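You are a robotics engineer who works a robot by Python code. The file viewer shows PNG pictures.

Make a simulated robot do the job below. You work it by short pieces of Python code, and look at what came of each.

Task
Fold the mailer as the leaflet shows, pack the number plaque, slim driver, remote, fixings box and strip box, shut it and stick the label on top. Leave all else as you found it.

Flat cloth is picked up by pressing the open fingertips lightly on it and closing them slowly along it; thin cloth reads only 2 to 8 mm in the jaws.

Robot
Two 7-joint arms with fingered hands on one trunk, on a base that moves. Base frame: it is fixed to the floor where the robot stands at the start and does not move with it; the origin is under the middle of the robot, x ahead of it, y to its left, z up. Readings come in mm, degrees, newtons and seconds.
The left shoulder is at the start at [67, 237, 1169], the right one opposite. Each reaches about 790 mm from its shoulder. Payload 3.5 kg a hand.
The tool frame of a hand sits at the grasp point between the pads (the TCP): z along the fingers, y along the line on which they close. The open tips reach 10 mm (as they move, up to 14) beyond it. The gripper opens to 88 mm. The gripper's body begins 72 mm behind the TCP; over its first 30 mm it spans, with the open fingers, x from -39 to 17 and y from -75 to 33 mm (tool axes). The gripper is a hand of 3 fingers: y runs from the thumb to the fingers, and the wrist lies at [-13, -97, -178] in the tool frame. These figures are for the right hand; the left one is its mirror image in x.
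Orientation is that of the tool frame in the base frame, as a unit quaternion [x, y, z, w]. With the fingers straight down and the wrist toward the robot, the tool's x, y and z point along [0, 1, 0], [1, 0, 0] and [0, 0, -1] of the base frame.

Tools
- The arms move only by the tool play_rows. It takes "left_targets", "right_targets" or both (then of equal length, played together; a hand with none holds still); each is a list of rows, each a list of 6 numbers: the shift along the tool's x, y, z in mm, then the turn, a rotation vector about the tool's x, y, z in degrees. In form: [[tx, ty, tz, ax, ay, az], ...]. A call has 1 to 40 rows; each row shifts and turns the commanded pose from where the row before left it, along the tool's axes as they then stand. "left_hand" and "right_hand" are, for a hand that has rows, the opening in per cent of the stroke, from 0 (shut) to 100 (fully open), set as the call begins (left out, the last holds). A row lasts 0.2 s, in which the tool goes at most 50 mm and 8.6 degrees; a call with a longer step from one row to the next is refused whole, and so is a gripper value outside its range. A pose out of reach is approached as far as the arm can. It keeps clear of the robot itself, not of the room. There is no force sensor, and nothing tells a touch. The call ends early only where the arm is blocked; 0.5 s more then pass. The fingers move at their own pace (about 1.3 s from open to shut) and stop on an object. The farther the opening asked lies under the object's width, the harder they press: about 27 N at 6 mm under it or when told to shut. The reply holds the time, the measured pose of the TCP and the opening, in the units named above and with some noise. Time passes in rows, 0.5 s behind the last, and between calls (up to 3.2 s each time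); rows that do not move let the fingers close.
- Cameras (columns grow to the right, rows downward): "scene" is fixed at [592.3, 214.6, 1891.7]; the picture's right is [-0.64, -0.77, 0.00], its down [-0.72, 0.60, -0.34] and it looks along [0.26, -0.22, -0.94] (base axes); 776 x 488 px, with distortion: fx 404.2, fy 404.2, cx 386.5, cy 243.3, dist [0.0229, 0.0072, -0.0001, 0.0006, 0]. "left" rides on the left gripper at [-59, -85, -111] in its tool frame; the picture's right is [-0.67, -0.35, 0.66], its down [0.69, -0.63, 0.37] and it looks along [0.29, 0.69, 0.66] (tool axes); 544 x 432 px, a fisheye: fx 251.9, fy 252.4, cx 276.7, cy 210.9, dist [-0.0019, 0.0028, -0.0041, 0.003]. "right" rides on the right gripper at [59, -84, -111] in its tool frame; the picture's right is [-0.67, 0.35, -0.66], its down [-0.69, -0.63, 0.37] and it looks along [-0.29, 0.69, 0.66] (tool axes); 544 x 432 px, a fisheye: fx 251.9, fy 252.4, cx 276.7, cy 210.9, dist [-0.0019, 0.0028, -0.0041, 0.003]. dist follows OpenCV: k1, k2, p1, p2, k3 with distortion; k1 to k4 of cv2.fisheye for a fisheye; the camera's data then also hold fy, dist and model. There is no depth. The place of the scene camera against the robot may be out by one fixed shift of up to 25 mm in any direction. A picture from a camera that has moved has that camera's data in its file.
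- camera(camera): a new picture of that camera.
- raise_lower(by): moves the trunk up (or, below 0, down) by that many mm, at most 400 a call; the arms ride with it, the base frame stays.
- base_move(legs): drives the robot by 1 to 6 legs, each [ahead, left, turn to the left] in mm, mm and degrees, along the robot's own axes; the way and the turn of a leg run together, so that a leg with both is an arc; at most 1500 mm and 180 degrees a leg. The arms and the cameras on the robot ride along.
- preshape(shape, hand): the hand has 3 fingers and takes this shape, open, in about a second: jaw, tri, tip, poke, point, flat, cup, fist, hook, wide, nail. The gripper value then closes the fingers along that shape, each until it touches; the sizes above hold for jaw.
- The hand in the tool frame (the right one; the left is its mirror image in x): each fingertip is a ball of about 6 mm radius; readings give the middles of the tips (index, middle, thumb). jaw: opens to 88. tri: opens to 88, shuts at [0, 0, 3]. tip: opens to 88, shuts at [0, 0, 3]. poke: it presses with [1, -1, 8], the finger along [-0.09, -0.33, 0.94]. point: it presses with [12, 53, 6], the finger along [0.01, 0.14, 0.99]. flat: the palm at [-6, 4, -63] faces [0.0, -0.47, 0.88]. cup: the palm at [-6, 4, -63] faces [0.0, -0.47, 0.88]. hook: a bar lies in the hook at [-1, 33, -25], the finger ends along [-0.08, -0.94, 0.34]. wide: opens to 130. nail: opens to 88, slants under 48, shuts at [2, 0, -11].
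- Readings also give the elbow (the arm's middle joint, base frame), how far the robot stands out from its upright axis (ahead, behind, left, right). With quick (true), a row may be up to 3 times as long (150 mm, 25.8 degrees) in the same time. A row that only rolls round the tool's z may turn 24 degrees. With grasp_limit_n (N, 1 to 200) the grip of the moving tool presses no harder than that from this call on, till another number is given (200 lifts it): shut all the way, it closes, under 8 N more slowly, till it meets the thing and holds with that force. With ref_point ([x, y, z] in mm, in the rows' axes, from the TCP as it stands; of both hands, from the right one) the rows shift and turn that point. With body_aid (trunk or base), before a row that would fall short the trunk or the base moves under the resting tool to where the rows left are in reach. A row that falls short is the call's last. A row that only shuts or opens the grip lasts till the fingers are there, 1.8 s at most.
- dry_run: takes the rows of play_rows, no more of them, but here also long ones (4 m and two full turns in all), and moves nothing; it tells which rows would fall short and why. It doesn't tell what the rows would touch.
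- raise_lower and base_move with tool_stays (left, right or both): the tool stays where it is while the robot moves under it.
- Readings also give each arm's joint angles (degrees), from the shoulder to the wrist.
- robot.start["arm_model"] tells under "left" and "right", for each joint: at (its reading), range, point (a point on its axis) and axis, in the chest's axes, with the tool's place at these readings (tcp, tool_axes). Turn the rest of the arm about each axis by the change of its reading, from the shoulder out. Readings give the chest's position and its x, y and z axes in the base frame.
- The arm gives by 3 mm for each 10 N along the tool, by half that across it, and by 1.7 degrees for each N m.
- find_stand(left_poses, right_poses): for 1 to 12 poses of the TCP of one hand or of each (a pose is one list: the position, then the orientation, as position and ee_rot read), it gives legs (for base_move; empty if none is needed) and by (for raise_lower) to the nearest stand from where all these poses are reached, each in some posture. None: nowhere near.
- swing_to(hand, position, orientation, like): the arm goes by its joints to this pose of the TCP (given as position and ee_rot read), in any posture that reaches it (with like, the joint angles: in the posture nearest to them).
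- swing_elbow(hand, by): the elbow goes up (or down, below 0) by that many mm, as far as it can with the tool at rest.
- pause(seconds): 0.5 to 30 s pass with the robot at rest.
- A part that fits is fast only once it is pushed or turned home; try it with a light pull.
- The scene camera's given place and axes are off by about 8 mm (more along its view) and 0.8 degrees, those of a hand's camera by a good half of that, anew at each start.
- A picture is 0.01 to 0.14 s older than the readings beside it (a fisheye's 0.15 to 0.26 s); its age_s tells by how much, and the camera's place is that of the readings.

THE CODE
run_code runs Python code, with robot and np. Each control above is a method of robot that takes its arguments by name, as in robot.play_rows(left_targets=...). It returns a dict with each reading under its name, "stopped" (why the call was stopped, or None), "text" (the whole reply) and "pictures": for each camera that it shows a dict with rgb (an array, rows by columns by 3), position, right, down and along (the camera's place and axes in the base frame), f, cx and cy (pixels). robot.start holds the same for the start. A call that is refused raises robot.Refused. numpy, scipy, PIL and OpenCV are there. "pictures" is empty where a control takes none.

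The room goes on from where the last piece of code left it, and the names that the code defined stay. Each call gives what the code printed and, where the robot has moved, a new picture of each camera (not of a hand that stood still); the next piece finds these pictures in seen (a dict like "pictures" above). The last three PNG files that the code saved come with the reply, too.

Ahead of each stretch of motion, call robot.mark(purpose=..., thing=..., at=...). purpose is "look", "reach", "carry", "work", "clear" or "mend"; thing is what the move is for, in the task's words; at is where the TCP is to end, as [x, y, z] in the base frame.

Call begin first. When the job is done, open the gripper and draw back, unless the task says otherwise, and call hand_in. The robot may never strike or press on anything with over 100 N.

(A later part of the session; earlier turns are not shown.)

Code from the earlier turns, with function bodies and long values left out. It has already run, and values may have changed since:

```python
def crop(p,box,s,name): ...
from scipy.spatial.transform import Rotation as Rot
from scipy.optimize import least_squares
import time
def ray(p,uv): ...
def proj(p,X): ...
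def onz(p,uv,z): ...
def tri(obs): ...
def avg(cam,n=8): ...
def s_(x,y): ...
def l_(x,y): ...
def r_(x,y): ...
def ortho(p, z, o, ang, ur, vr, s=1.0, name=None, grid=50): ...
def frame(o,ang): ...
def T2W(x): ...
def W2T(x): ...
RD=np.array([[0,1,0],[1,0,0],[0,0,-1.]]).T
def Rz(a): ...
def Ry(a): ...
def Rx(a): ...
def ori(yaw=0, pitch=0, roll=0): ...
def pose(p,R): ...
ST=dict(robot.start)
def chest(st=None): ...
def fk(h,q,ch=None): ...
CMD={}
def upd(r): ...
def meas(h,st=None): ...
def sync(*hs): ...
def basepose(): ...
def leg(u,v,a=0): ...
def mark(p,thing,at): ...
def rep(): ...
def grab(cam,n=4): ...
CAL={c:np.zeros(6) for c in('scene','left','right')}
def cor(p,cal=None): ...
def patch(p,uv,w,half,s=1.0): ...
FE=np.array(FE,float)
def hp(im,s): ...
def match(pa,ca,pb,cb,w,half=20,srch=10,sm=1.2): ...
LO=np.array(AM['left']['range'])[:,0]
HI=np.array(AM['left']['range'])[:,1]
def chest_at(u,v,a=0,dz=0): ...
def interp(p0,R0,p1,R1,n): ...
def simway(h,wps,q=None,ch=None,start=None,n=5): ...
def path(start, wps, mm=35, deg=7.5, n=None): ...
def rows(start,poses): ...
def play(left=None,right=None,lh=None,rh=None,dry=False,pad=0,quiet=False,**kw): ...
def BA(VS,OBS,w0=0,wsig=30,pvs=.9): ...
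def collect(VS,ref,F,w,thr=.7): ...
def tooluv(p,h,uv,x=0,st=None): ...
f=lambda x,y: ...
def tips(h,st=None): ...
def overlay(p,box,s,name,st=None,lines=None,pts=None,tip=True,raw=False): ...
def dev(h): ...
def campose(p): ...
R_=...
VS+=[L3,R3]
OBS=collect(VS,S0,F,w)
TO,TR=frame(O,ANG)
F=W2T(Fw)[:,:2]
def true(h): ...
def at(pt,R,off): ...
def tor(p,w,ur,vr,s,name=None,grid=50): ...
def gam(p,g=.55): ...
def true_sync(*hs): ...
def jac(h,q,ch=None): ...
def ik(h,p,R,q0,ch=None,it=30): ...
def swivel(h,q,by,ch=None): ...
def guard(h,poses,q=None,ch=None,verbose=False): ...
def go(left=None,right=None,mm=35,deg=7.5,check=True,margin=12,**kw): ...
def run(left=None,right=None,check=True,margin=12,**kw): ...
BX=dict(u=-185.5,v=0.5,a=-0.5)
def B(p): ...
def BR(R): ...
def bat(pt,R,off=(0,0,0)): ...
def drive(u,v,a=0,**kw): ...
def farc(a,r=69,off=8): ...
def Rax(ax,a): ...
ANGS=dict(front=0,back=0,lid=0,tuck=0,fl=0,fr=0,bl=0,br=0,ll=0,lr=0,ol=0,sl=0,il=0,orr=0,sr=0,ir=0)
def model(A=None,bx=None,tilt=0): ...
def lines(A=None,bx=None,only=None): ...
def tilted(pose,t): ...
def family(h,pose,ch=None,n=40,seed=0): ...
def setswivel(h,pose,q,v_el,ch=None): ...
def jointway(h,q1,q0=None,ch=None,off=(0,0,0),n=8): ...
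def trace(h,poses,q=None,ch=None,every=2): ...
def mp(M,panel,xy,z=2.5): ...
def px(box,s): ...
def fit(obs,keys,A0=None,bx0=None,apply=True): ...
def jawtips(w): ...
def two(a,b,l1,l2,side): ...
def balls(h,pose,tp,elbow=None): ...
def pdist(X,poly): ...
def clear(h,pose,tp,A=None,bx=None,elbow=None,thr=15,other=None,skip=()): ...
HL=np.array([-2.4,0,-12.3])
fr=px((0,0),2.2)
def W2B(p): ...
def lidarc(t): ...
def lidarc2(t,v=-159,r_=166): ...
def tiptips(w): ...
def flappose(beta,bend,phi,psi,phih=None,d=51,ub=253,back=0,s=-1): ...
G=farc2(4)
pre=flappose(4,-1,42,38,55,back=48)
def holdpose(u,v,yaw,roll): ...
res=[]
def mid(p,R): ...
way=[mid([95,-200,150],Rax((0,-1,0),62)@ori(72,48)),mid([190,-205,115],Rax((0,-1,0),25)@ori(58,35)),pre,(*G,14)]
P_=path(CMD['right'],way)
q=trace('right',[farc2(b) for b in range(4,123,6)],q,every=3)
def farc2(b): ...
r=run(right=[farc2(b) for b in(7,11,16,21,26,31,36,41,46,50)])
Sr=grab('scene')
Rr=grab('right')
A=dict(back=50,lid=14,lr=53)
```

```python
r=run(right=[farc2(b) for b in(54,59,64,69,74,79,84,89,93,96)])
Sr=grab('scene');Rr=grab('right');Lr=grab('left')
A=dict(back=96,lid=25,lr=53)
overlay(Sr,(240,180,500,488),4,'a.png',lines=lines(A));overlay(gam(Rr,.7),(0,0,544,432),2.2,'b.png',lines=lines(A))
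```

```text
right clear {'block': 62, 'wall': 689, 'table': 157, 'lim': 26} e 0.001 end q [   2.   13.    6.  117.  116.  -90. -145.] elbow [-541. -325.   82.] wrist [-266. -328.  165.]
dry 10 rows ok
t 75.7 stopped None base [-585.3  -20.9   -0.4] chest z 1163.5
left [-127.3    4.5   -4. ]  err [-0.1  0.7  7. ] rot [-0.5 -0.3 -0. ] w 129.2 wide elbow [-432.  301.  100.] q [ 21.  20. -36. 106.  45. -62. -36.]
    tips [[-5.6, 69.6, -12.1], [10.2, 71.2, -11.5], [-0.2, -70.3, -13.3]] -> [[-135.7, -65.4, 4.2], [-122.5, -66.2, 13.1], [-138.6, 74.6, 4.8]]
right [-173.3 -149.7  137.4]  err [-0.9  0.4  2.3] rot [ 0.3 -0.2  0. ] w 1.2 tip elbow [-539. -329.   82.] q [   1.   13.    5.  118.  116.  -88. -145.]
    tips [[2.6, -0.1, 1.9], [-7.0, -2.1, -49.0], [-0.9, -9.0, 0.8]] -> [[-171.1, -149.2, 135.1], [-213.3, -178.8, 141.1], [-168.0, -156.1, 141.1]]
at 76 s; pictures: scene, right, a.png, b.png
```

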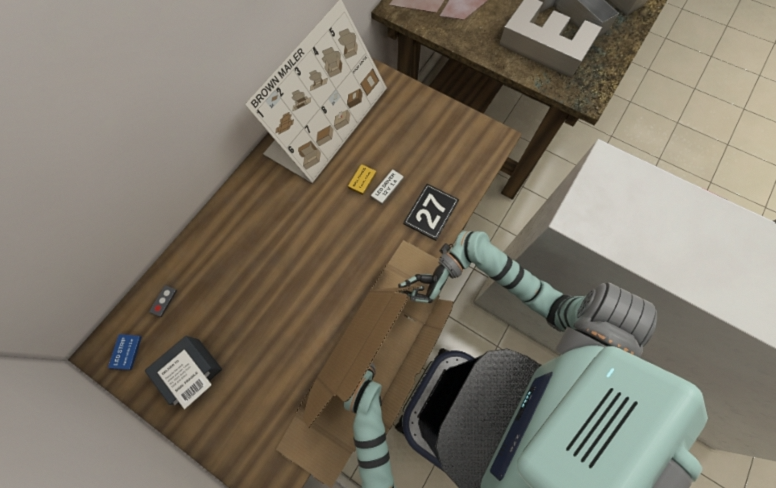

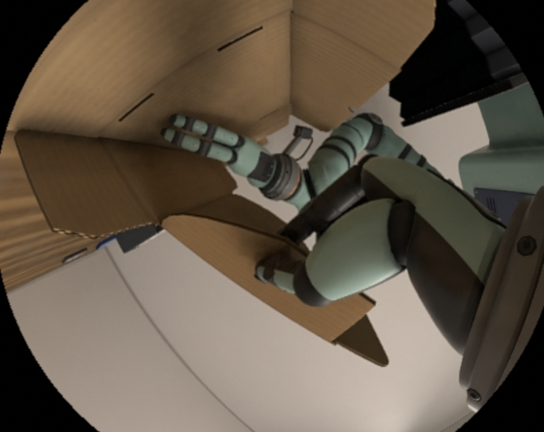

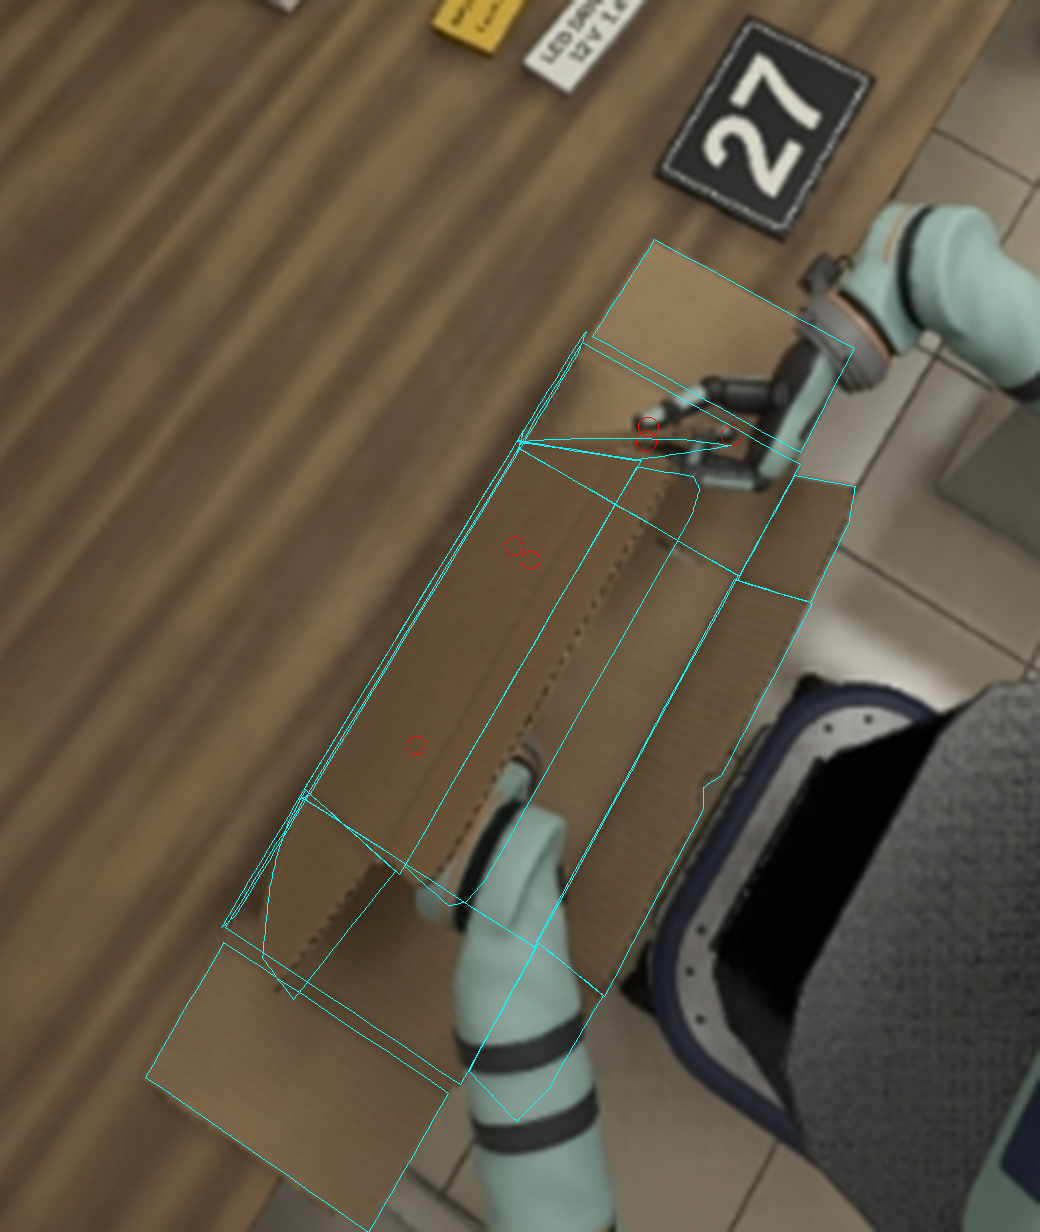

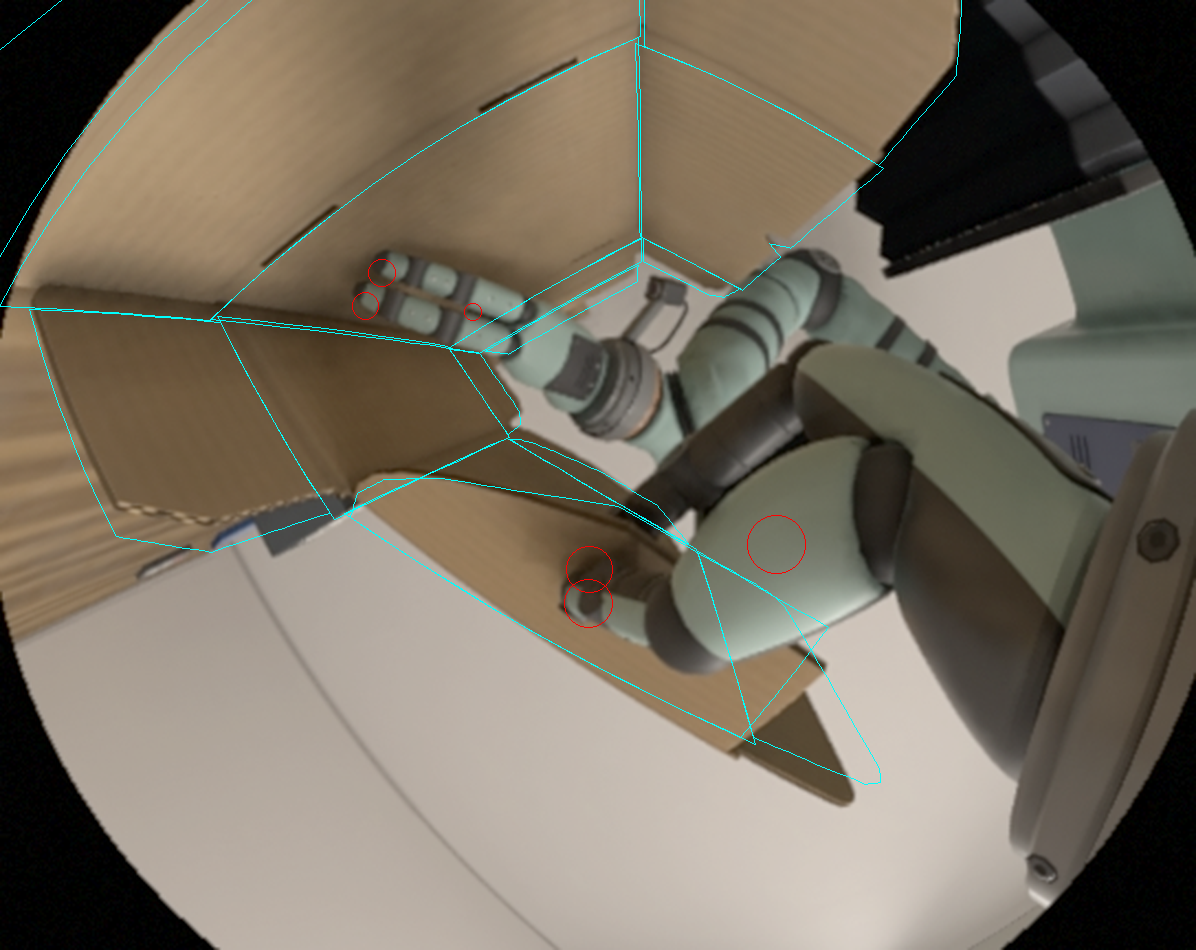

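```python
fs=px((240,180),4)
obs=[(Rr,'lid',(176,-122),fr(352,497)),(Rr,'br',(156,-212),fr(117,503)),(Rr,'br',(168,-187),fr(210,520)),(Rr,'lr',(310,-200.5),fr(826,662)),(Rr,'lid',(343.5,-122),fr(738,757)),(Rr,'base',(46,-124.5),fr(300,236)),(Rr,'base',(-46,-124.5),fr(527,85)),
(Sr,'ll',(310,200.5),fs(277,991)),(Sr,'lid',(343.5,122),fs(375,861)),(Sr,'il',(81,314),fs(143,1076)),(Sr,'ir',(81,-314),fs(654,241)),(Sr,'tuck',(423.5,0),fs(560,672)),(Sr,'front',(-164,0),fs(703,790))]
A,b=fit(obs,['u','v','a','back','lid','lr','front'],dict(back=102,lid=12,lr=53),apply=False)
M=model(A,b);T=M['Tlid'];pin=tips('right')[[0,2]].mean(0);PL=T[:3,:3].T@(pin-T[:3,3]);print('pinch in lid frame',PL.round(1))
overlay(gam(Rr,.7),(0,0,544,432),2.2,'b.png',lines=lines(A,b))
print((CMD['right'][1].T@(pin-CMD['right'][0])).round(1))
```

```text
{'u': -176.8, 'v': 4.2, 'a': 1.8, 'back': 98.5, 'lid': 17.3, 'lr': 53.7, 'front': 54.7} res [ 0.7  6.1  1.2 11.9  3.  11.3  1.   0.1  0.4  4.2 -0.2  8.9  0.5  9.  -0.2 -0.2  1.   0.5 -0.2 -0.7  0.6 -0.3  0.5 -0.7  0.2 -0.3]
pinch in lid frame [ 250.1 -157.    43.9]
[-1.6 -4.5  1. ]
at 76 s; pictures: b.png
```

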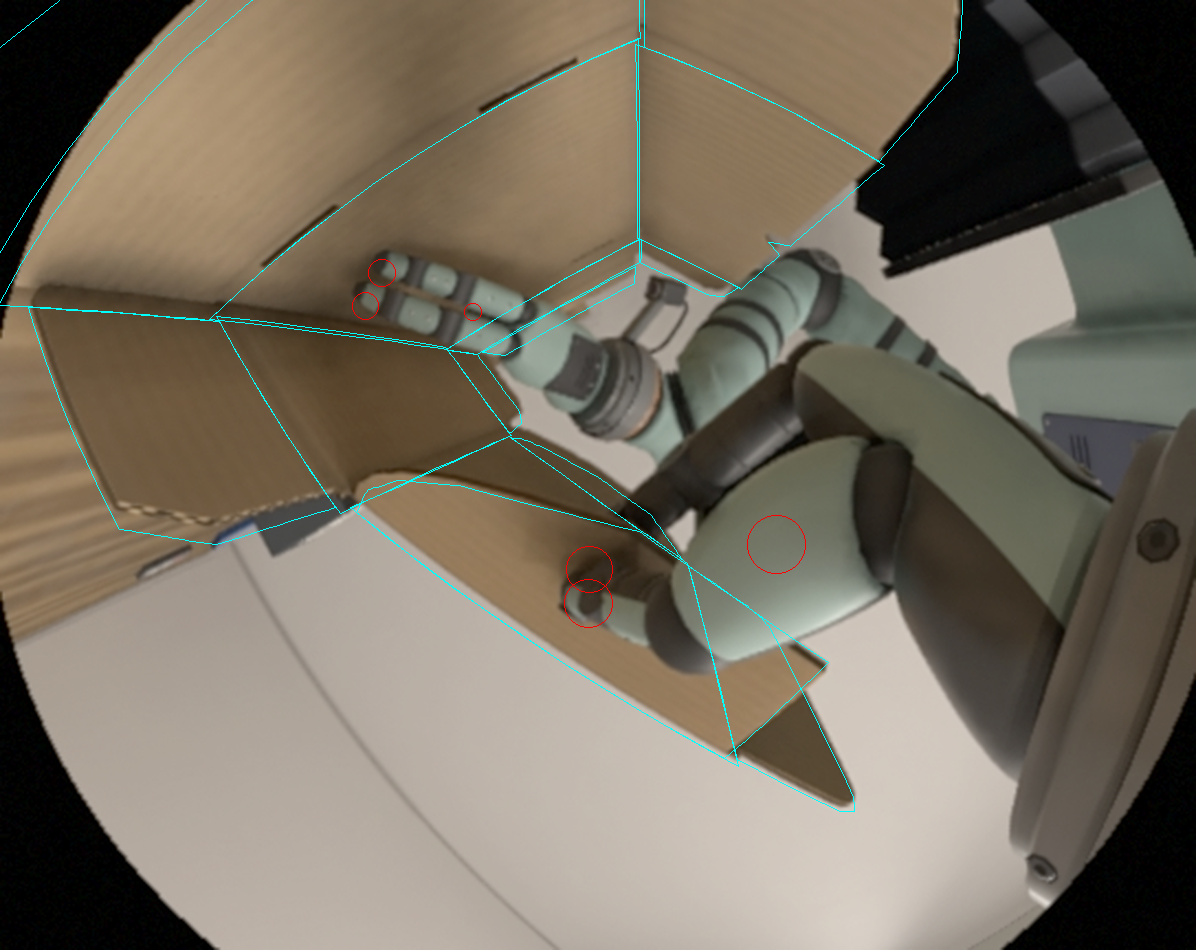

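```python
FE0=FE.copy()
# fingertip ball centres seen in the hand cameras (tool frame, pixel) as extra ties
rig=[(Rr,'base',(63.5,-124.5),fr(263,265)),(Rr,'base',(28.5,-124.5),fr(339,206)),(Rr,'base',(-28.5,-124.5),fr(479,110)),(Rr,'base',(-63.5,-124.5),fr(577,59)),
(Rr,'br',(156,-212),fr(119,501)),(Rr,'br',(168,-187),fr(211,518)),(Rr,'lr',(310,-200.5),fr(826,660)),(Rr,'lid',(343.5,-122),fr(738,755)),(Rr,'fr',(-168,-187),fr(954,70)),(Rr,'front',(-174,-129.5),fr(881,156)),
(Sr,'ll',(310,200.5),fs(277,991)),(Sr,'lid',(343.5,122),fs(375,861)),(Sr,'il',(81,314),fs(143,1076)),(Sr,'ir',(81,-314),fs(654,241)),(Sr,'tuck',(423.5,0),fs(560,672)),(Sr,'front',(-164,0),fs(703,790)),(Sr,'front',(-174,-129.5),fs(812,603))]
keys=['u','v','a','back','lid','lr','front'];k0=np.array([-177,4,1.8,99,17,53,55.])
by={}
for vi,k,uv in OBS: by.setdefault(vi,[]).append((k,uv))
cams=['scene','left','right'];nv=len(VS)+1;nF=len(F)
def un(x): return {c:x[6*i:6*i+6] for i,c in enumerate(cams)},x[18],x[19:19+2*nF].reshape(-1,2),x[19+2*nF:19+2*nF+6*nv].reshape(-1,6),x[-7:]
def res(x,raw=False):
    cal,w_,F_,pv,kk=un(x);out=[]
    for vi,o in by.items():
        p=VS[vi];c=dict(cal);c[p['cam']]=cal[p['cam']]+(pv[vi] if p['cam']!='scene' else 0)
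        ks=[k for k,_ in o];out.append((proj(cor(p,c),T2W(np.c_[F_[ks],np.full(len(ks),w_)]))-np.array([u for _,u in o])).ravel()/.3)
    M=model(dict(zip(keys[3:],kk[3:])),dict(zip(keys[:3],kk[:3])));c=dict(cal);c['right']=cal['right']+pv[-1];cR,cS=cor(Rr,c),cor(Sr,c)
    e=np.concatenate([proj(cR if p is Rr else cS,T2W(mp(M,pan,xy)+[0,0,w_-2.5]))[0]-uv for p,pan,xy,uv in rig])
    if raw: return e
    out+=[e/1.0,cal['scene']/[15,15,15,.6,.6,.6],cal['left']/[4,4,7,.35,.35,.35],cal['right']/[4,4,7,.35,.35,.35],[(w_+1)/1.5],(pv/[.8,.8,.8,.1,.1,.1]).ravel(),((F_-F)/100).ravel()]
    return np.concatenate(out)
s=least_squares(res,np.r_[CAL['scene'],CAL['left'],CAL['right'],0,F.ravel(),np.zeros(6*nv),k0],loss='soft_l1',max_nfev=25)
cal,w_,F_,pv,kk=un(s.x);print('top of board',w_.round(2),dict(zip(keys,kk.round(1))));[print(c,CAL[c].round(2),'->',cal[c].round(2)) for c in cams];print(res(s.x,True).round(1),(F_-F).mean(0).round(1),pv[-1].round(1))
```

```text
top of board -1.27 {'u': np.float64(-178.1), 'v': np.float64(4.5), 'a': np.float64(1.9), 'back': np.float64(98.2), 'lid': np.float64(17.2), 'lr': np.float64(50.3), 'front': np.float64(57.9)}
scene [-11.57  -6.21   8.81  -0.29  -0.42  -0.27] -> [-11.68  -4.93  11.51  -0.26  -0.38  -0.23]
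left [-1.18  2.48  8.9   0.15  0.23  0.18] -> [ 1.1   3.08 11.07  0.19  0.25  0.21]
right [-0.66  0.31  8.03 -0.07  0.24 -0.09] -> [-2.33  2.25  9.62 -0.14  0.28 -0.08]
[ 1.1 -0.  -0.1 -0.1  1.5  0.7  0.4  1.4 -2.5 -0.2  0.2  0.9  0.7  0.1  0.1  0.3 -1.2 -4.8 -0.4  0.1 -0.3  0.3  0.7  0.8  0.2  0.2  0.5  0.3 -0.1 -0.7 -0.8
 -0.6 -0.7  0.1] [-0.1 -1. ] [ 0.2  0.4 -0.1 -0.1  0.  -0. ]
at 76 s; pictures: none, as the robot has not moved
```

```python
CAL.update(cal);dz=2.5-w_
TO=TO-[0,0,dz];O=TO.copy()
for h in CMD: CMD[h]=(CMD[h][0]+[0,0,dz],CMD[h][1])
WT=2.5;BX.update(u=kk[0],v=kk[1],a=kk[2]);ANGS.update(back=kk[3],lid=kk[4],lr=kk[5],front=kk[6])
M=model();T=M['Tlid'];pin=tips('right')[[0,2]].mean(0);PL=T[:3,:3].T@(pin-T[:3,3]);POFF=CMD['right'][1].T@(pin-CMD['right'][0]);print('pinch in lid',PL.round(1),POFF.round(1))
RL=T[:3,:3].T@CMD['right'][1]
def over(b,bend,dpsi):
    T=model(dict(back=b,lid=bend))['Tlid'];return at(T[:3,:3]@PL+T[:3,3],T[:3,:3]@RL@Ry(dpsi),POFF)
for dp in(-20,20): print(dp,'wrist',(lambda p:(p[0]+p[1]@[-13,-97,-178]).round())(over(122,22,dp)))
lw=[(CMD['left'][0]+[-4,0,14],CMD['left'][1],8),bat([5,25,62],ori(-85,1,30),HL),bat([-35,150,100],ori(-55,2,12),HL),bat([-50,285,75],ori(-15,2,0),HL)]
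lp=path(CMD['left'],lw,mm=34);ql=np.array(ST['left_joint angles'])
for p_ in lp:
    ql,e,el,wr=ik('left',*p_,ql);print(p_[0].round(),el.round(),clear('left',p_,'wide',elbow=el,thr=14,skip=('base','table')))
guard('left',lp);print(clear('left',lp[-1],'wide',dict(back=122,lid=24),elbow=el,thr=25))
```

```text
pinch in lid [ 252.9 -157.4   42.5] [-1.6 -4.5  1. ]
-20 wrist [-272. -338.   22.]
20 wrist [-348. -309.  115.]
[-129.    4.    0.] [-430.  298.  107.] {'forearm/fl': 13}
[-134.    6.   10.] [-431.  300.  107.] {}
[-152.   20.   35.] [-438.  309.  107.] {}
[-168.   37.   55.] [-444.  317.  108.] {}
[-179.   64.   62.] [-458.  328.  107.] {}
[-189.   91.   70.] [-471.  339.  108.] {}
[-199.  118.   78.] [-483.  350.  111.] {}
[-210.  145.   85.] [-493.  363.  115.] {}
[-216.  170.   86.] [-511.  371.  118.] {}
[-220.  194.   81.] [-531.  374.  118.] {}
[-224.  218.   77.] [-550.  375.  119.] {}
[-228.  242.   72.] [-567.  375.  120.] {}
[-232.  266.   67.] [-582.  374.  121.] {}
[-236.  290.   63.] [-593.  372.  122.] {}
left clear {'block': 705, 'wall': -10, 'table': 172, 'lim': 6} e 0.000 end q [ -9.  28.  10. 136.  63. -95.  29.] elbow [-593.  372.  122.] wrist [-334.  326.  237.]
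{}
at 76 s; pictures: none, as the robot has not moved
```

```python
def test(h,wps,tp,A=None,q=None,ch=None,start=None,mm=34,thr=12,skip=('base','table'),other=None):
    P_=path(start or CMD[h],wps,mm=mm);ql=np.array(ST[h+'_joint angles'] if q is None else q);worst={}
    for p_ in P_:
        ql,e,el,wr=ik(h,*p_,ql,ch)
        for k,v in clear(h,p_,tp,A,elbow=el,thr=thr,skip=skip,other=other).items(): worst[k]=min(v,worst.get(k,99))
    print(len(P_),'rows',worst);guard(h,P_,q,ch);return ql,el
first=(CMD['left'][0]+[-4,0,14],CMD['left'][1],8)
for lw in([first,bat([15,25,55],ori(-85,1,30),HL),bat([-5,130,60],ori(-50,2,12),HL),bat([15,275,35],ori(-15,2,0),HL)],
          [first,bat([15,20,55],ori(-80,1,28),HL),bat([0,70,62],ori(-30,8,5),HL),bat([0,190,50],ori(-5,10,0),HL),bat([20,285,35],ori(0,8,0),HL)],
          [first,bat([15,20,55],ori(-80,1,28),HL),bat([-5,70,62],ori(-20,8,0),HL),bat([0,190,50],ori(5,10,0),HL),bat([20,295,35],ori(10,8,8),HL)]):
    ql,el=test('left',lw,'wide');print('   final',clear('left',lw[-1],'wide',dict(back=122,lid=24),elbow=el,thr=20,skip=('table','il')))
```

```text
14 rows {'middle/back': 10, 'middle/lid': 9, 'middle/bl': -4, 'middle/ll': 4, 'index/bl': -1, 'index/ll': 12}
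left clear {'block': 705, 'wall': 16, 'table': 172, 'lim': 16} e 0.001 end q [  1.  24.   5. 121.  55. -89.  22.] elbow [-539.  348.  105.] wrist [-269.  318.  197.]
   final {}
17 rows {'middle/back': -2, 'middle/lid': -2, 'index/back': 2, 'index/lid': 3, 'middle/ll': -1, 'index/bl': -6, 'middle/bl': -2, 'index/ll': 2}
left clear {'block': 632, 'wall': 66, 'table': 172, 'lim': 13} e 0.000 end q [ -2.  12.   9. 123.  38. -84.  25.] elbow [-556.  289.   86.] wrist [-287.  301.  185.]
   final {'cam/ll': 19}
19 rows {'middle/back': 1, 'middle/lid': 0, 'index/back': 2, 'index/lid': 2, 'index/bl': -2, 'middle/bl': 0, 'index/ll': 1, 'middle/ll': 1}
left clear {'block': 604, 'wall': 66, 'table': 172, 'lim': 13} e 0.000 end q [ -0.   5.   6. 124.  18. -88.  32.] elbow [-549.  254.   80.] wrist [-283.  268.  186.]
   final {'cam/ll': 9, 'wrist/ll': 17}
at 76 s; pictures: none, as the robot has not moved
```

```python
lw=[first,bat([8,20,55],ori(-78,1,28),HL),bat([-22,70,64],ori(-35,6,5),HL),bat([-24,215,58],ori(-10,6,0),HL),bat([0,290,45],ori(-3,6,0),HL)]
ql,el=test('left',lw,'wide');print('   final',clear('left',lw[-1],'wide',dict(back=122,lid=24),elbow=el,thr=20,skip=('table','il')))
mark('clear','mailer base (make way for the lid)',lw[-1][0])
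r=go(left=lw,mm=34,deg=8)
Sr=grab('scene');Rr=grab('right');Lr=grab('left')
overlay(Sr,(240,180,500,488),3.5,'a.png',lines=lines());overlay(gam(Rr,.7),(0,0,544,432),2.2,'b.png',lines=lines());overlay(gam(Lr,.7),(0,0,544,432),2.2,'c.png',lines=lines())
```

```text
17 rows {}
left clear {'block': 640, 'wall': 61, 'table': 172, 'lim': 9} e 0.000 end q [ -3.  12.  11. 127.  45. -90.  23.] elbow [-565.  293.   87.] wrist [-301.  312.  199.]
   final {}
left clear {'block': 637, 'wall': 61, 'table': 172, 'lim': 9} e 0.001 end q [ -3.  12.  11. 127.  45. -90.  24.] elbow [-565.  293.   87.] wrist [-301.  312.  199.]
dry 17 rows ok
t 79.7 stopped None base [-585.3  -20.9   -0.4] chest z 1162.9
left [-188.8  298.8   30.2]  err [-2.5  2.1 -2.6] rot [-0.6 -0.5  0.1] w 129.3 wide elbow [-579.  349.  104.] q [ -6.  24.   6. 128.  45. -83.  33.]
    tips [[-5.6, 69.6, -12.1], [10.2, 71.2, -11.5], [-0.2, -70.3, -13.3]] -> [[-121.1, 292.3, 50.2], [-119.2, 308.0, 49.6], [-260.1, 299.9, 35.4]]
right [-173.2 -149.6  141.3]  err [-0.7  0.5  2.4] rot [ 0.2 -0.1  0.1] w 0.5 tip elbow [-541. -333.   84.] q [   1.   14.    5.  118.  116.  -88. -145.]
    tips [[2.6, -0.1, 1.9], [-7.0, -2.1, -49.0], [-0.4, -8.8, 0.8]] -> [[-171.0, -149.1, 139.0], [-213.1, -178.7, 145.1], [-167.8, -155.9, 144.4]]
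at 80 s; pictures: scene, left, a.png, b.png, c.png
```

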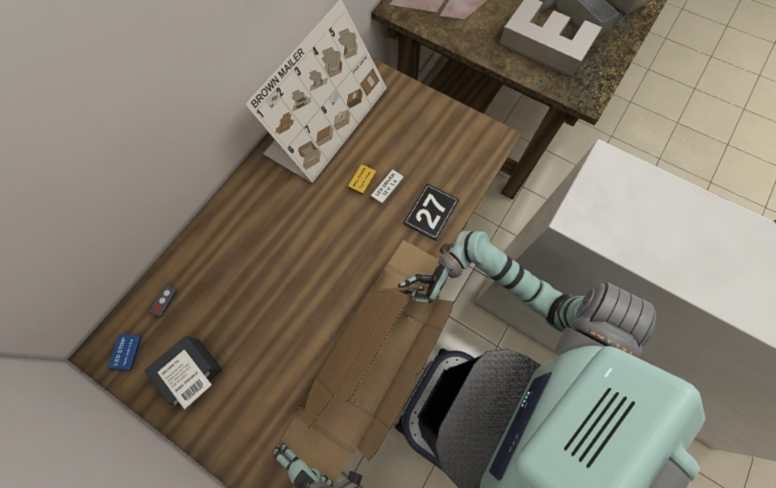

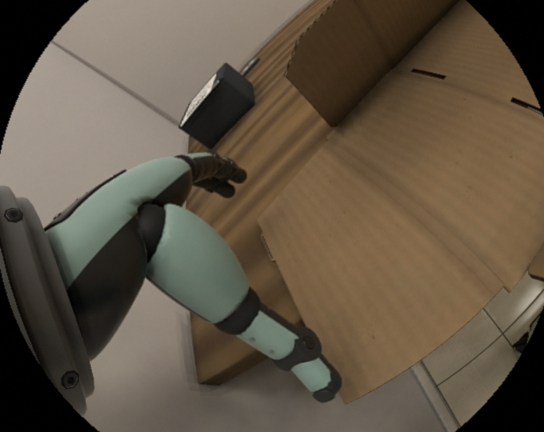

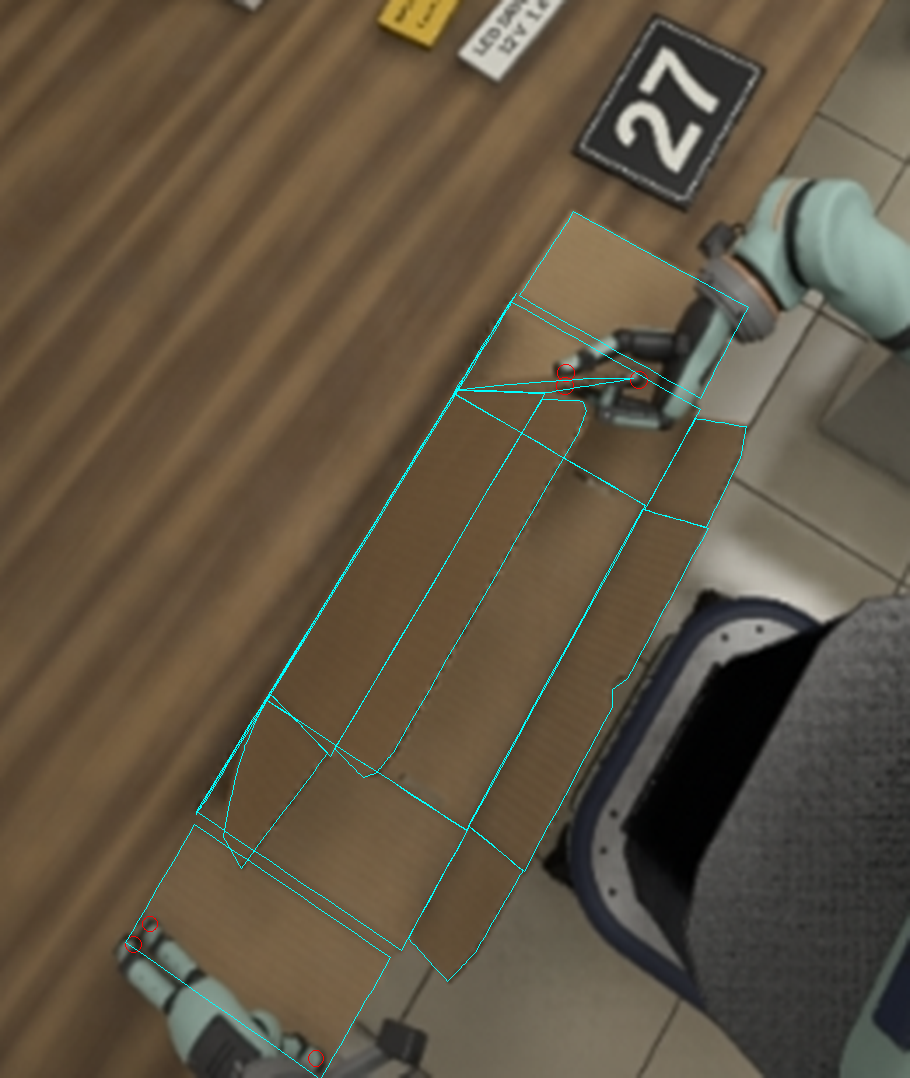

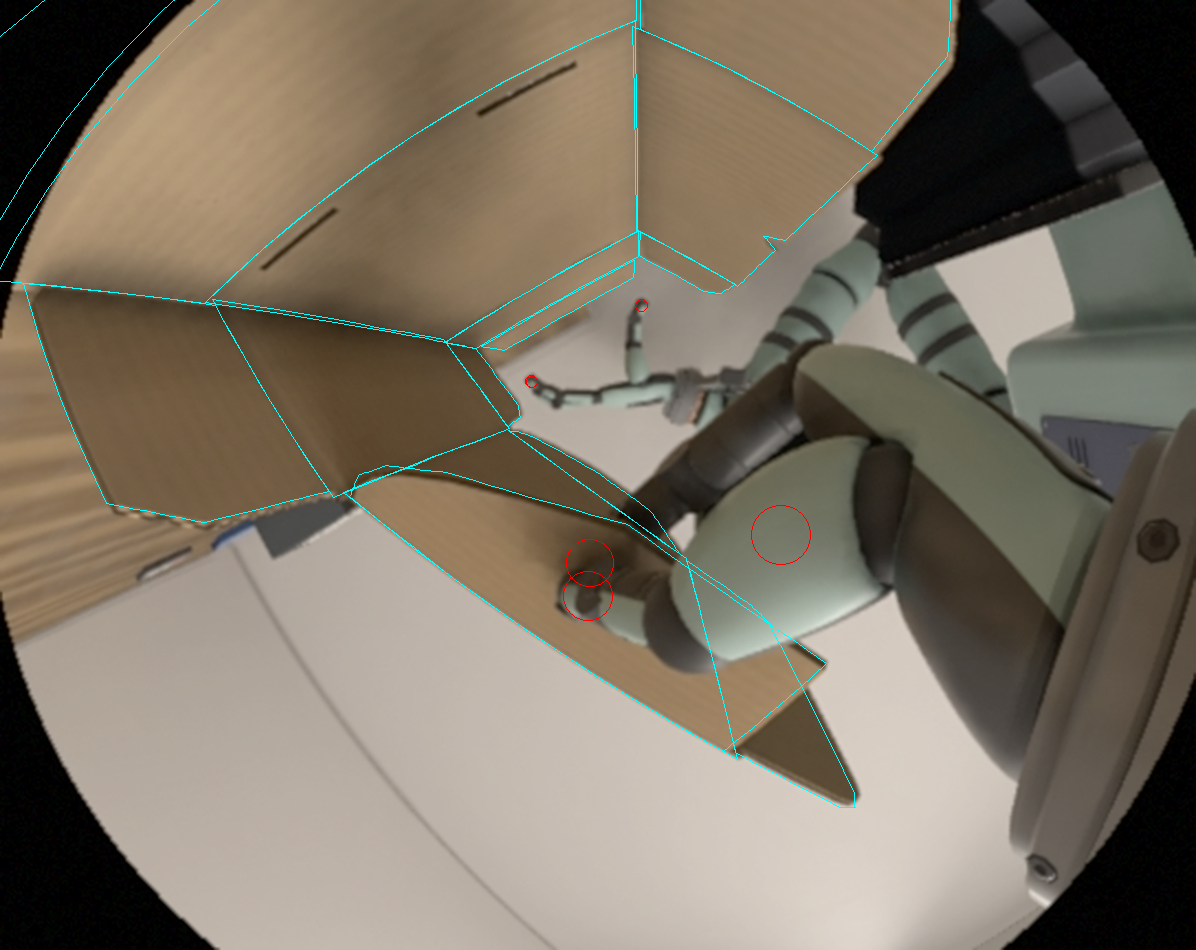

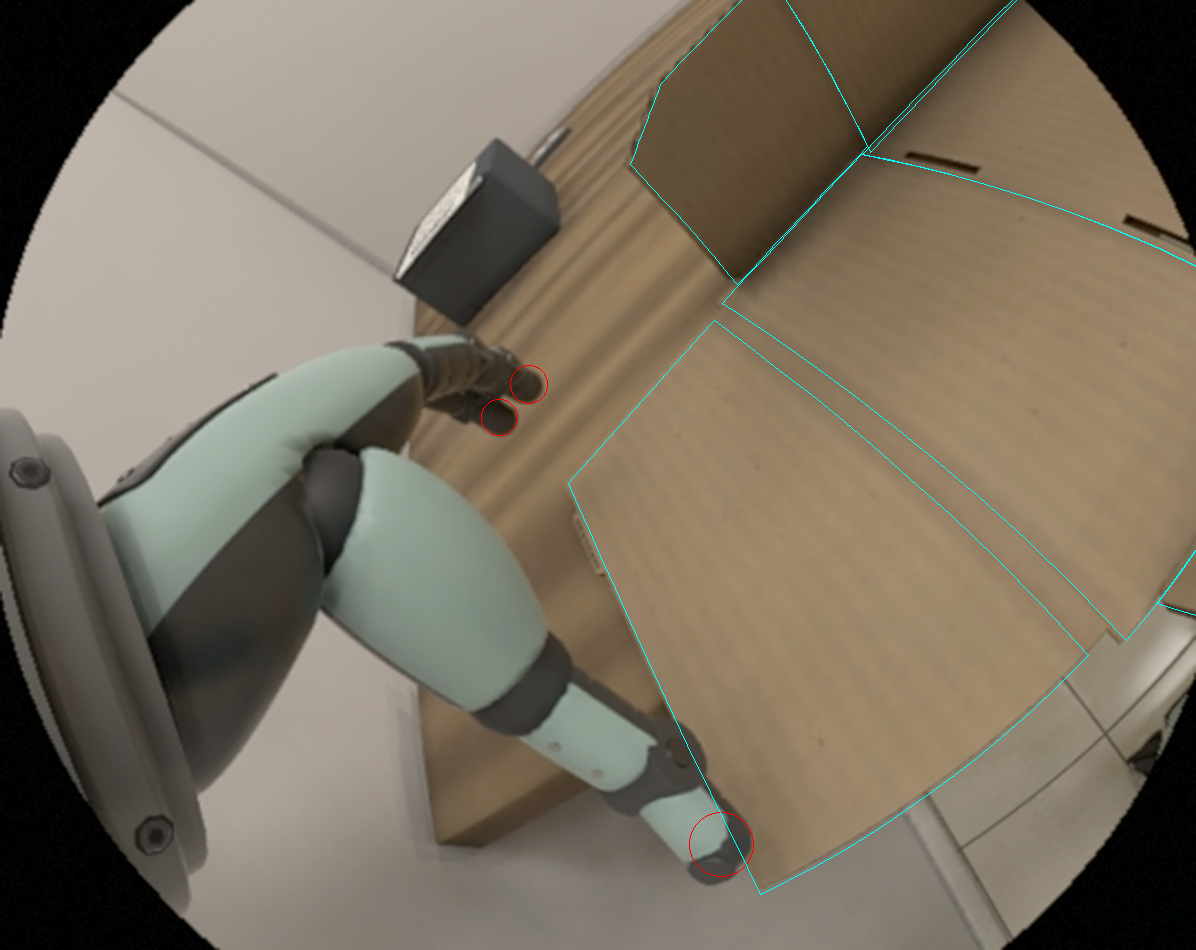

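```python
mark('work','mailer back wall (over-fold)',over(124,18,15)[0])
drive(-660,-18,-0.4,tool_stays='right');true_sync();rep()
POFF=CMD['right'][1].T@(tips('right')[[0,2]].mean(0)-CMD['right'][0])
rp=[over(b,18,np.interp(b,[98,124],[0,16])) for b in(102,106,110,114,118,121,124)]
print(clear('right',rp[-1],tiptips(2),dict(back=124,lid=18),thr=20))
r=run(right=rp)
Sr=grab('scene');Rr=grab('right');Lr=grab('left');A=dict(back=124,lid=18)
overlay(Sr,(240,180,500,488),3.5,'a.png',lines=lines(A));overlay(gam(Rr,.7),(0,0,544,432),2.2,'b.png',lines=lines(A));overlay(gam(Lr,.7),(0,0,544,432),2.2,'c.png',lines=lines(A))
```

```text
t 81.9 stopped None base [-656.   -12.1   -0.6] chest z 1161.2
left [-262.6  302.5   30.4]  err [-0.2 -0.4  0.1] rot [0. 0. 0.] w 129.3 wide elbow [-652.  352.  107.] q [ -6.  24.   6. 128.  45. -83.  33.]
    tips [[-5.6, 69.6, -12.1], [10.2, 71.2, -11.5], [-0.2, -70.3, -13.3]] -> [[-194.9, 295.9, 50.4], [-193.0, 311.7, 49.8], [-334.0, 303.5, 35.6]]
right [-172.8 -149.4  141.1]  err [ 0.1 -0.6  0. ] rot [0. 0. 0.] w 0.5 tip elbow [-543. -326.   94.] q [  14.   15.    5.  104.  116.  -88. -147.]
    tips [[2.2, -0.8, 2.2], [-7.0, -2.1, -49.0], [1.8, -10.2, 2.1]] -> [[-170.1, -149.2, 139.4], [-212.7, -178.5, 144.9], [-165.1, -156.5, 142.7]]
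{'index/front': 19, 'middle/front': 16, 'palm/fr': -19, 'index/fr': -7, 'middle/fr': -4, 'thumb/fr': 11, 'thumbbase/fr': 5, 'palm/lr': 20, 'index/lr': 3, 'middle/lr': -1, 'thumb/lr': -4, 'thumbbase/lr': 13}
right clear {'block': 84, 'wall': 609, 'table': 288, 'lim': 2} e 0.000 end q [   0.   -3.   13.  110.  106.  -94. -169.] elbow [-624. -244.   76.] wrist [-347. -312.  112.]
dry 7 rows ok
t 83.6 stopped None base [-655.8  -12.2   -0.6] chest z 1160.9
left [-262.6  302.8   30.5]  err [-0.2 -0.1  0.2] rot [0. 0. 0.] w 129.3 wide elbow [-648.  352.  107.] q [ -6.  24.   6. 128.  45. -84.  33.]
    tips [[-5.6, 69.6, -12.1], [10.2, 71.2, -11.5], [-0.2, -70.3, -13.3]] -> [[-194.9, 296.2, 50.5], [-193.0, 312.0, 49.9], [-334.0, 303.9, 35.7]]
right [-226.2 -151.    90. ]  err [ 1.  -1.1  1.2] rot [ 0.  -0.3  0. ] w 0.6 tip elbow [-631. -292.   83.] q [  -2.    7.    5.  111.  107.  -81. -173.]
    tips [[2.2, -0.8, 2.2], [-7.0, -2.1, -49.0], [1.8, -10.2, 2.1]] -> [[-223.2, -151.3, 89.0], [-269.4, -175.1, 86.5], [-220.1, -158.6, 94.1]]
at 84 s; pictures: scene, right, left, a.png, b.png, c.png
```

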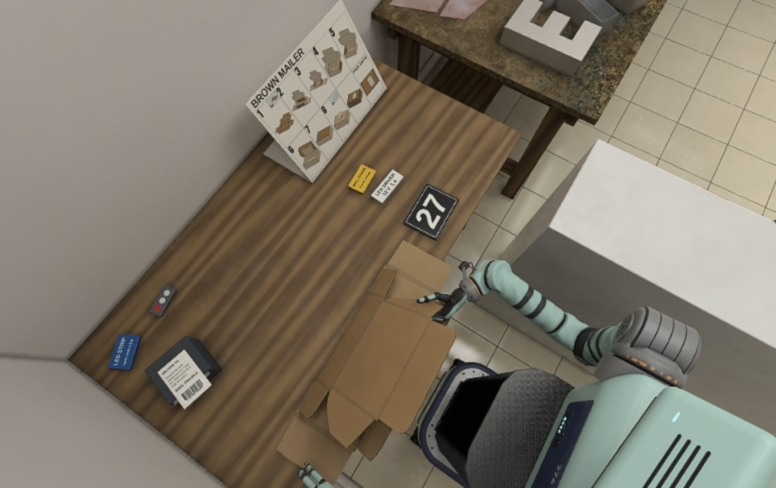

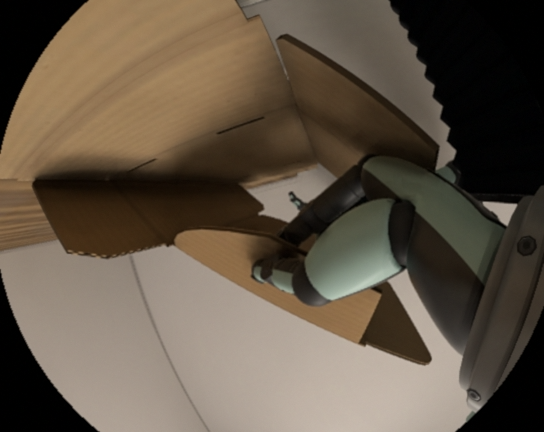

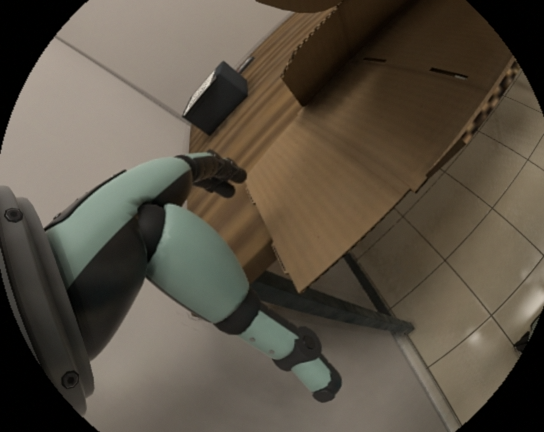

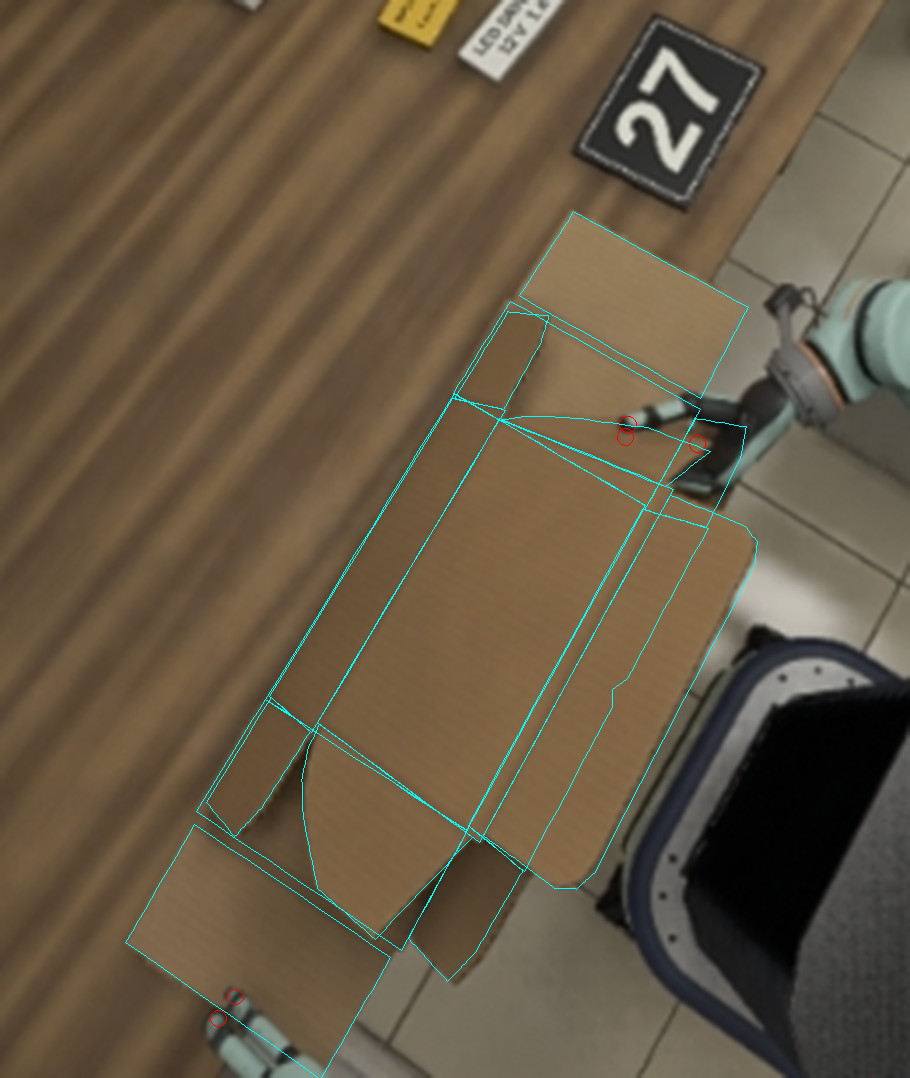

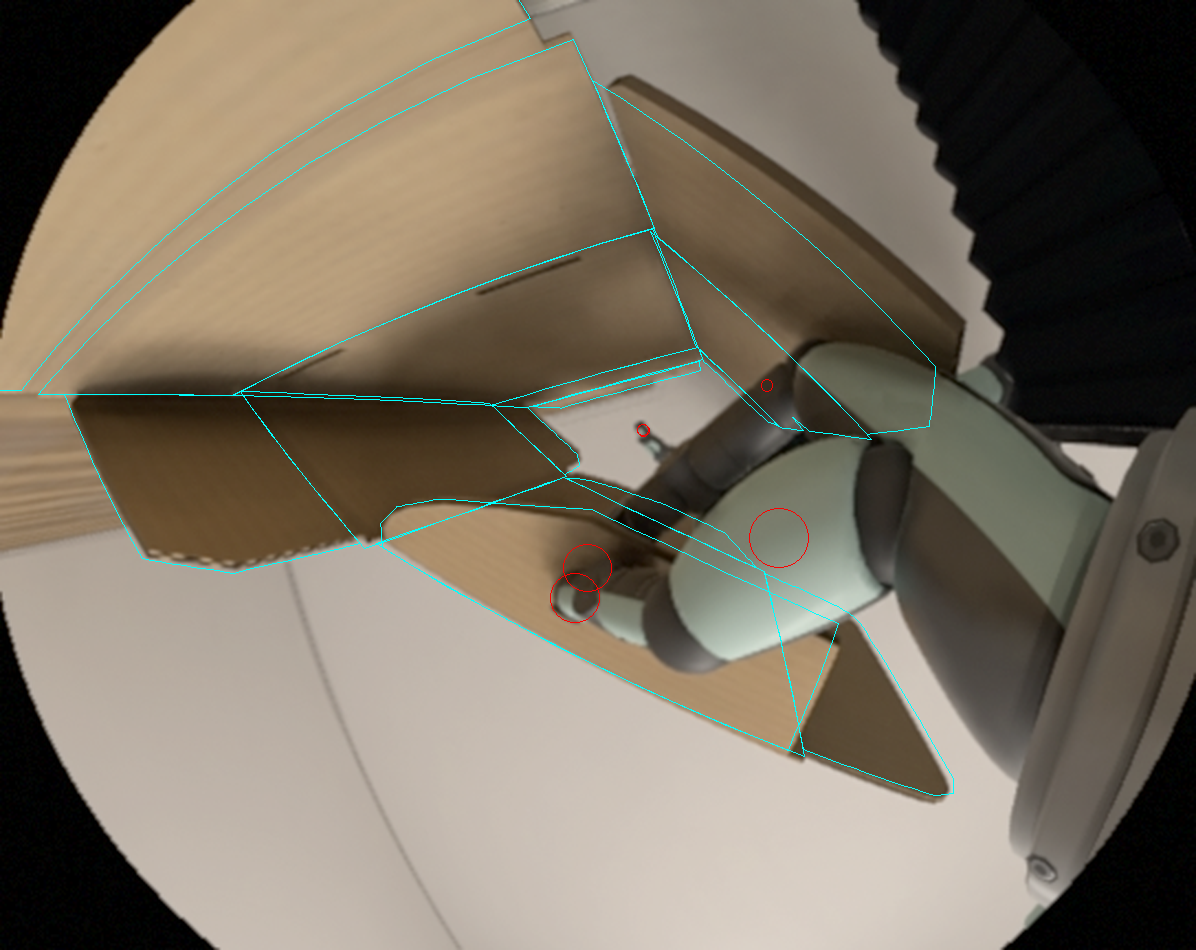

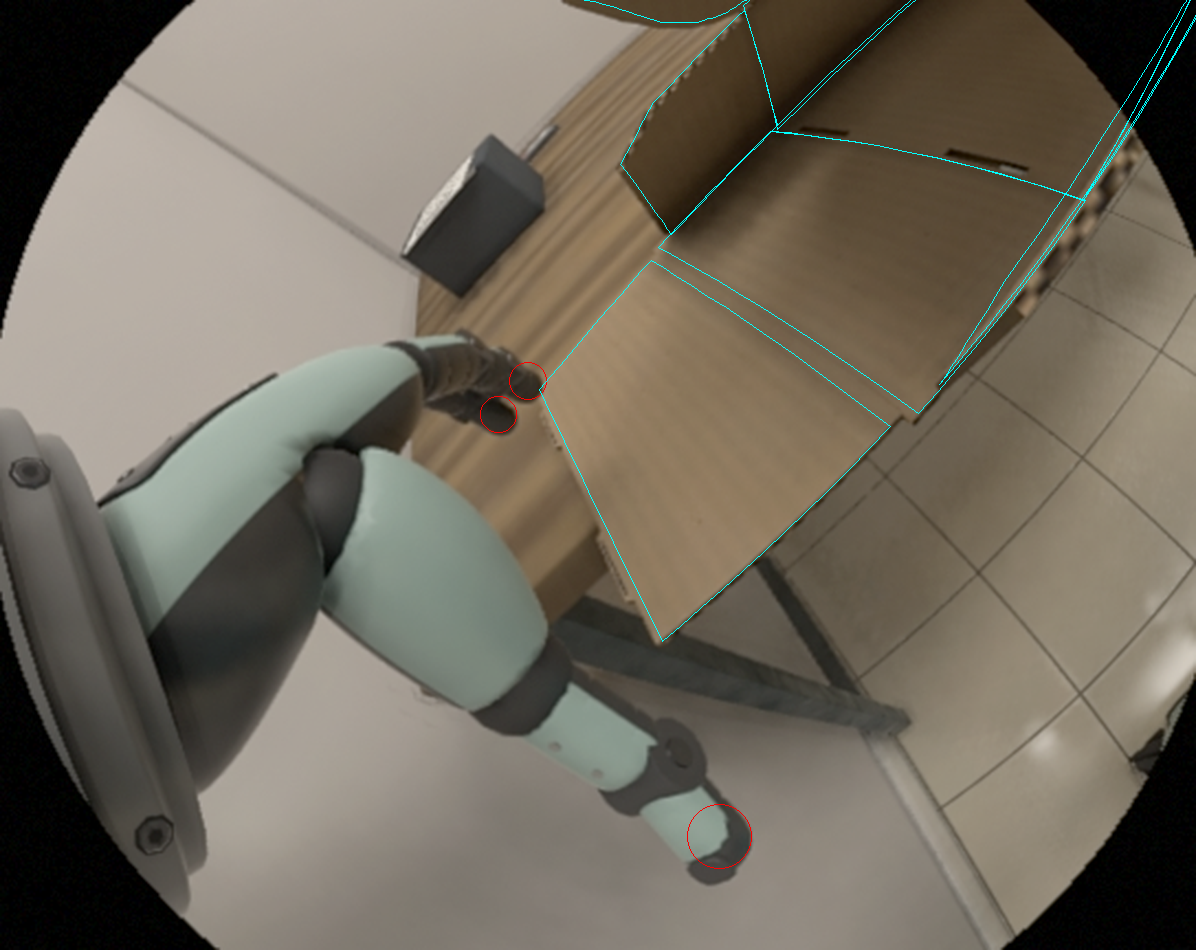

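```python
rp=[over(b,np.interp(b,[88,124],[1,18]),np.interp(b,[88,124],[10,16])) for b in(120,115,110,105,100,95,91,88)]
r=run(right=rp,quiet=True)
mark('clear','mailer lid flap',rp[-1][0]-45*rp[-1][1][:,2])
p_,R_=CMD['right']
r=run(right=[(p_,R_),(p_-3*R_[:,1],R_),(p_-6*R_[:,1],R_),(p_-8*R_[:,1]-10*R_[:,2],R_),(p_-10*R_[:,1]-30*R_[:,2],R_),(p_-10*R_[:,1]-55*R_[:,2],R_)],rh=60)
Sr=grab('scene');Rr=grab('right');Lr=grab('left');A=dict(back=88,lid=0,lr=42)
overlay(Sr,(240,180,500,488),3.5,'a.png',lines=lines(A));overlay(gam(Rr,.7),(0,0,544,432),2.2,'b.png',lines=lines(A));overlay(gam(Lr,.7),(0,0,544,432),2.2,'c.png',lines=lines(A))
```

```text
right clear {'block': -26, 'wall': 685, 'table': 315, 'lim': 0} e 0.001 end q [  65.   68.  -71.   97.  164.  -40. -148.] elbow [-407. -480.  351.] wrist [-187. -314.  270.]
dry 8 rows ok
Traceback (most recent call last):
  File "code57", line 3, in <module>
    r=run(right=rp,quiet=True)
  File "code26", line 55, in run
    if not ok: raise RuntimeError('not clear')
               ^^^^^^^^^^^^^^^^^^^^^^^^^^^^^^^
RuntimeError: not clear
at 84 s; pictures: scene
```

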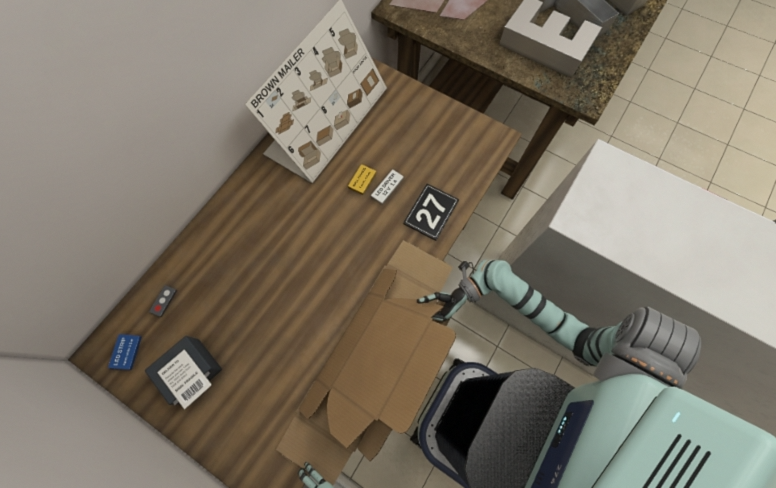

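```python
def ik(h,p,R,q0,ch=None,it=30):
    q=np.array(q0,float);Pw=T2W(p);Rw=TR@R
    for _ in range(it):
        P_,Q_,pp,J=jac(h,q,ch);e=np.r_[(Pw-P_)/300,Rot.from_matrix(Rw@Q_.T).as_rotvec()]
        if np.linalg.norm(e)<1e-3: break
        dq=J.T@np.linalg.solve(J@J.T+1e-4*np.eye(6),e)
        m=np.where(dq>0,HI-q,q-LO);W=np.clip(m/6,.02,1)
        Jw=J*W;dq=W*(Jw.T@np.linalg.solve(Jw@Jw.T+1e-4*np.eye(6),e))
        n=np.abs(dq).max();dq*=min(1,.3/n);q=np.clip(q+np.degrees(dq),LO-1,HI+1)
    return q,np.linalg.norm(e),W2T(pp[3]),W2T(pp[5])
for d1 in(10,0,-8):
    rp=[over(b,np.interp(b,[88,124],[1,18]),np.interp(b,[88,124],[d1,16])) for b in(120,115,110,105,100,95,91,88)];guard('right',rp)
```

```text
right clear {'block': 19, 'wall': 671, 'table': 214, 'lim': 10} e 0.000 end q [  34.   32.   -7.   95.  118.  -90. -101.] elbow [-444. -388.  165.] wrist [-187. -314.  270.]
right clear {'block': 29, 'wall': 670, 'table': 220, 'lim': 8} e 0.000 end q [  30.   28.   -3.   95.  120.  -86. -113.] elbow [-463. -378.  146.] wrist [-198. -324.  242.]
right clear {'block': 40, 'wall': 670, 'table': 225, 'lim': 7} e 0.000 end q [  27.   25.   -1.   94.  123.  -85. -124.] elbow [-475. -367.  134.] wrist [-203. -330.  218.]
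at 84 s; pictures: none, as the robot has not moved
```

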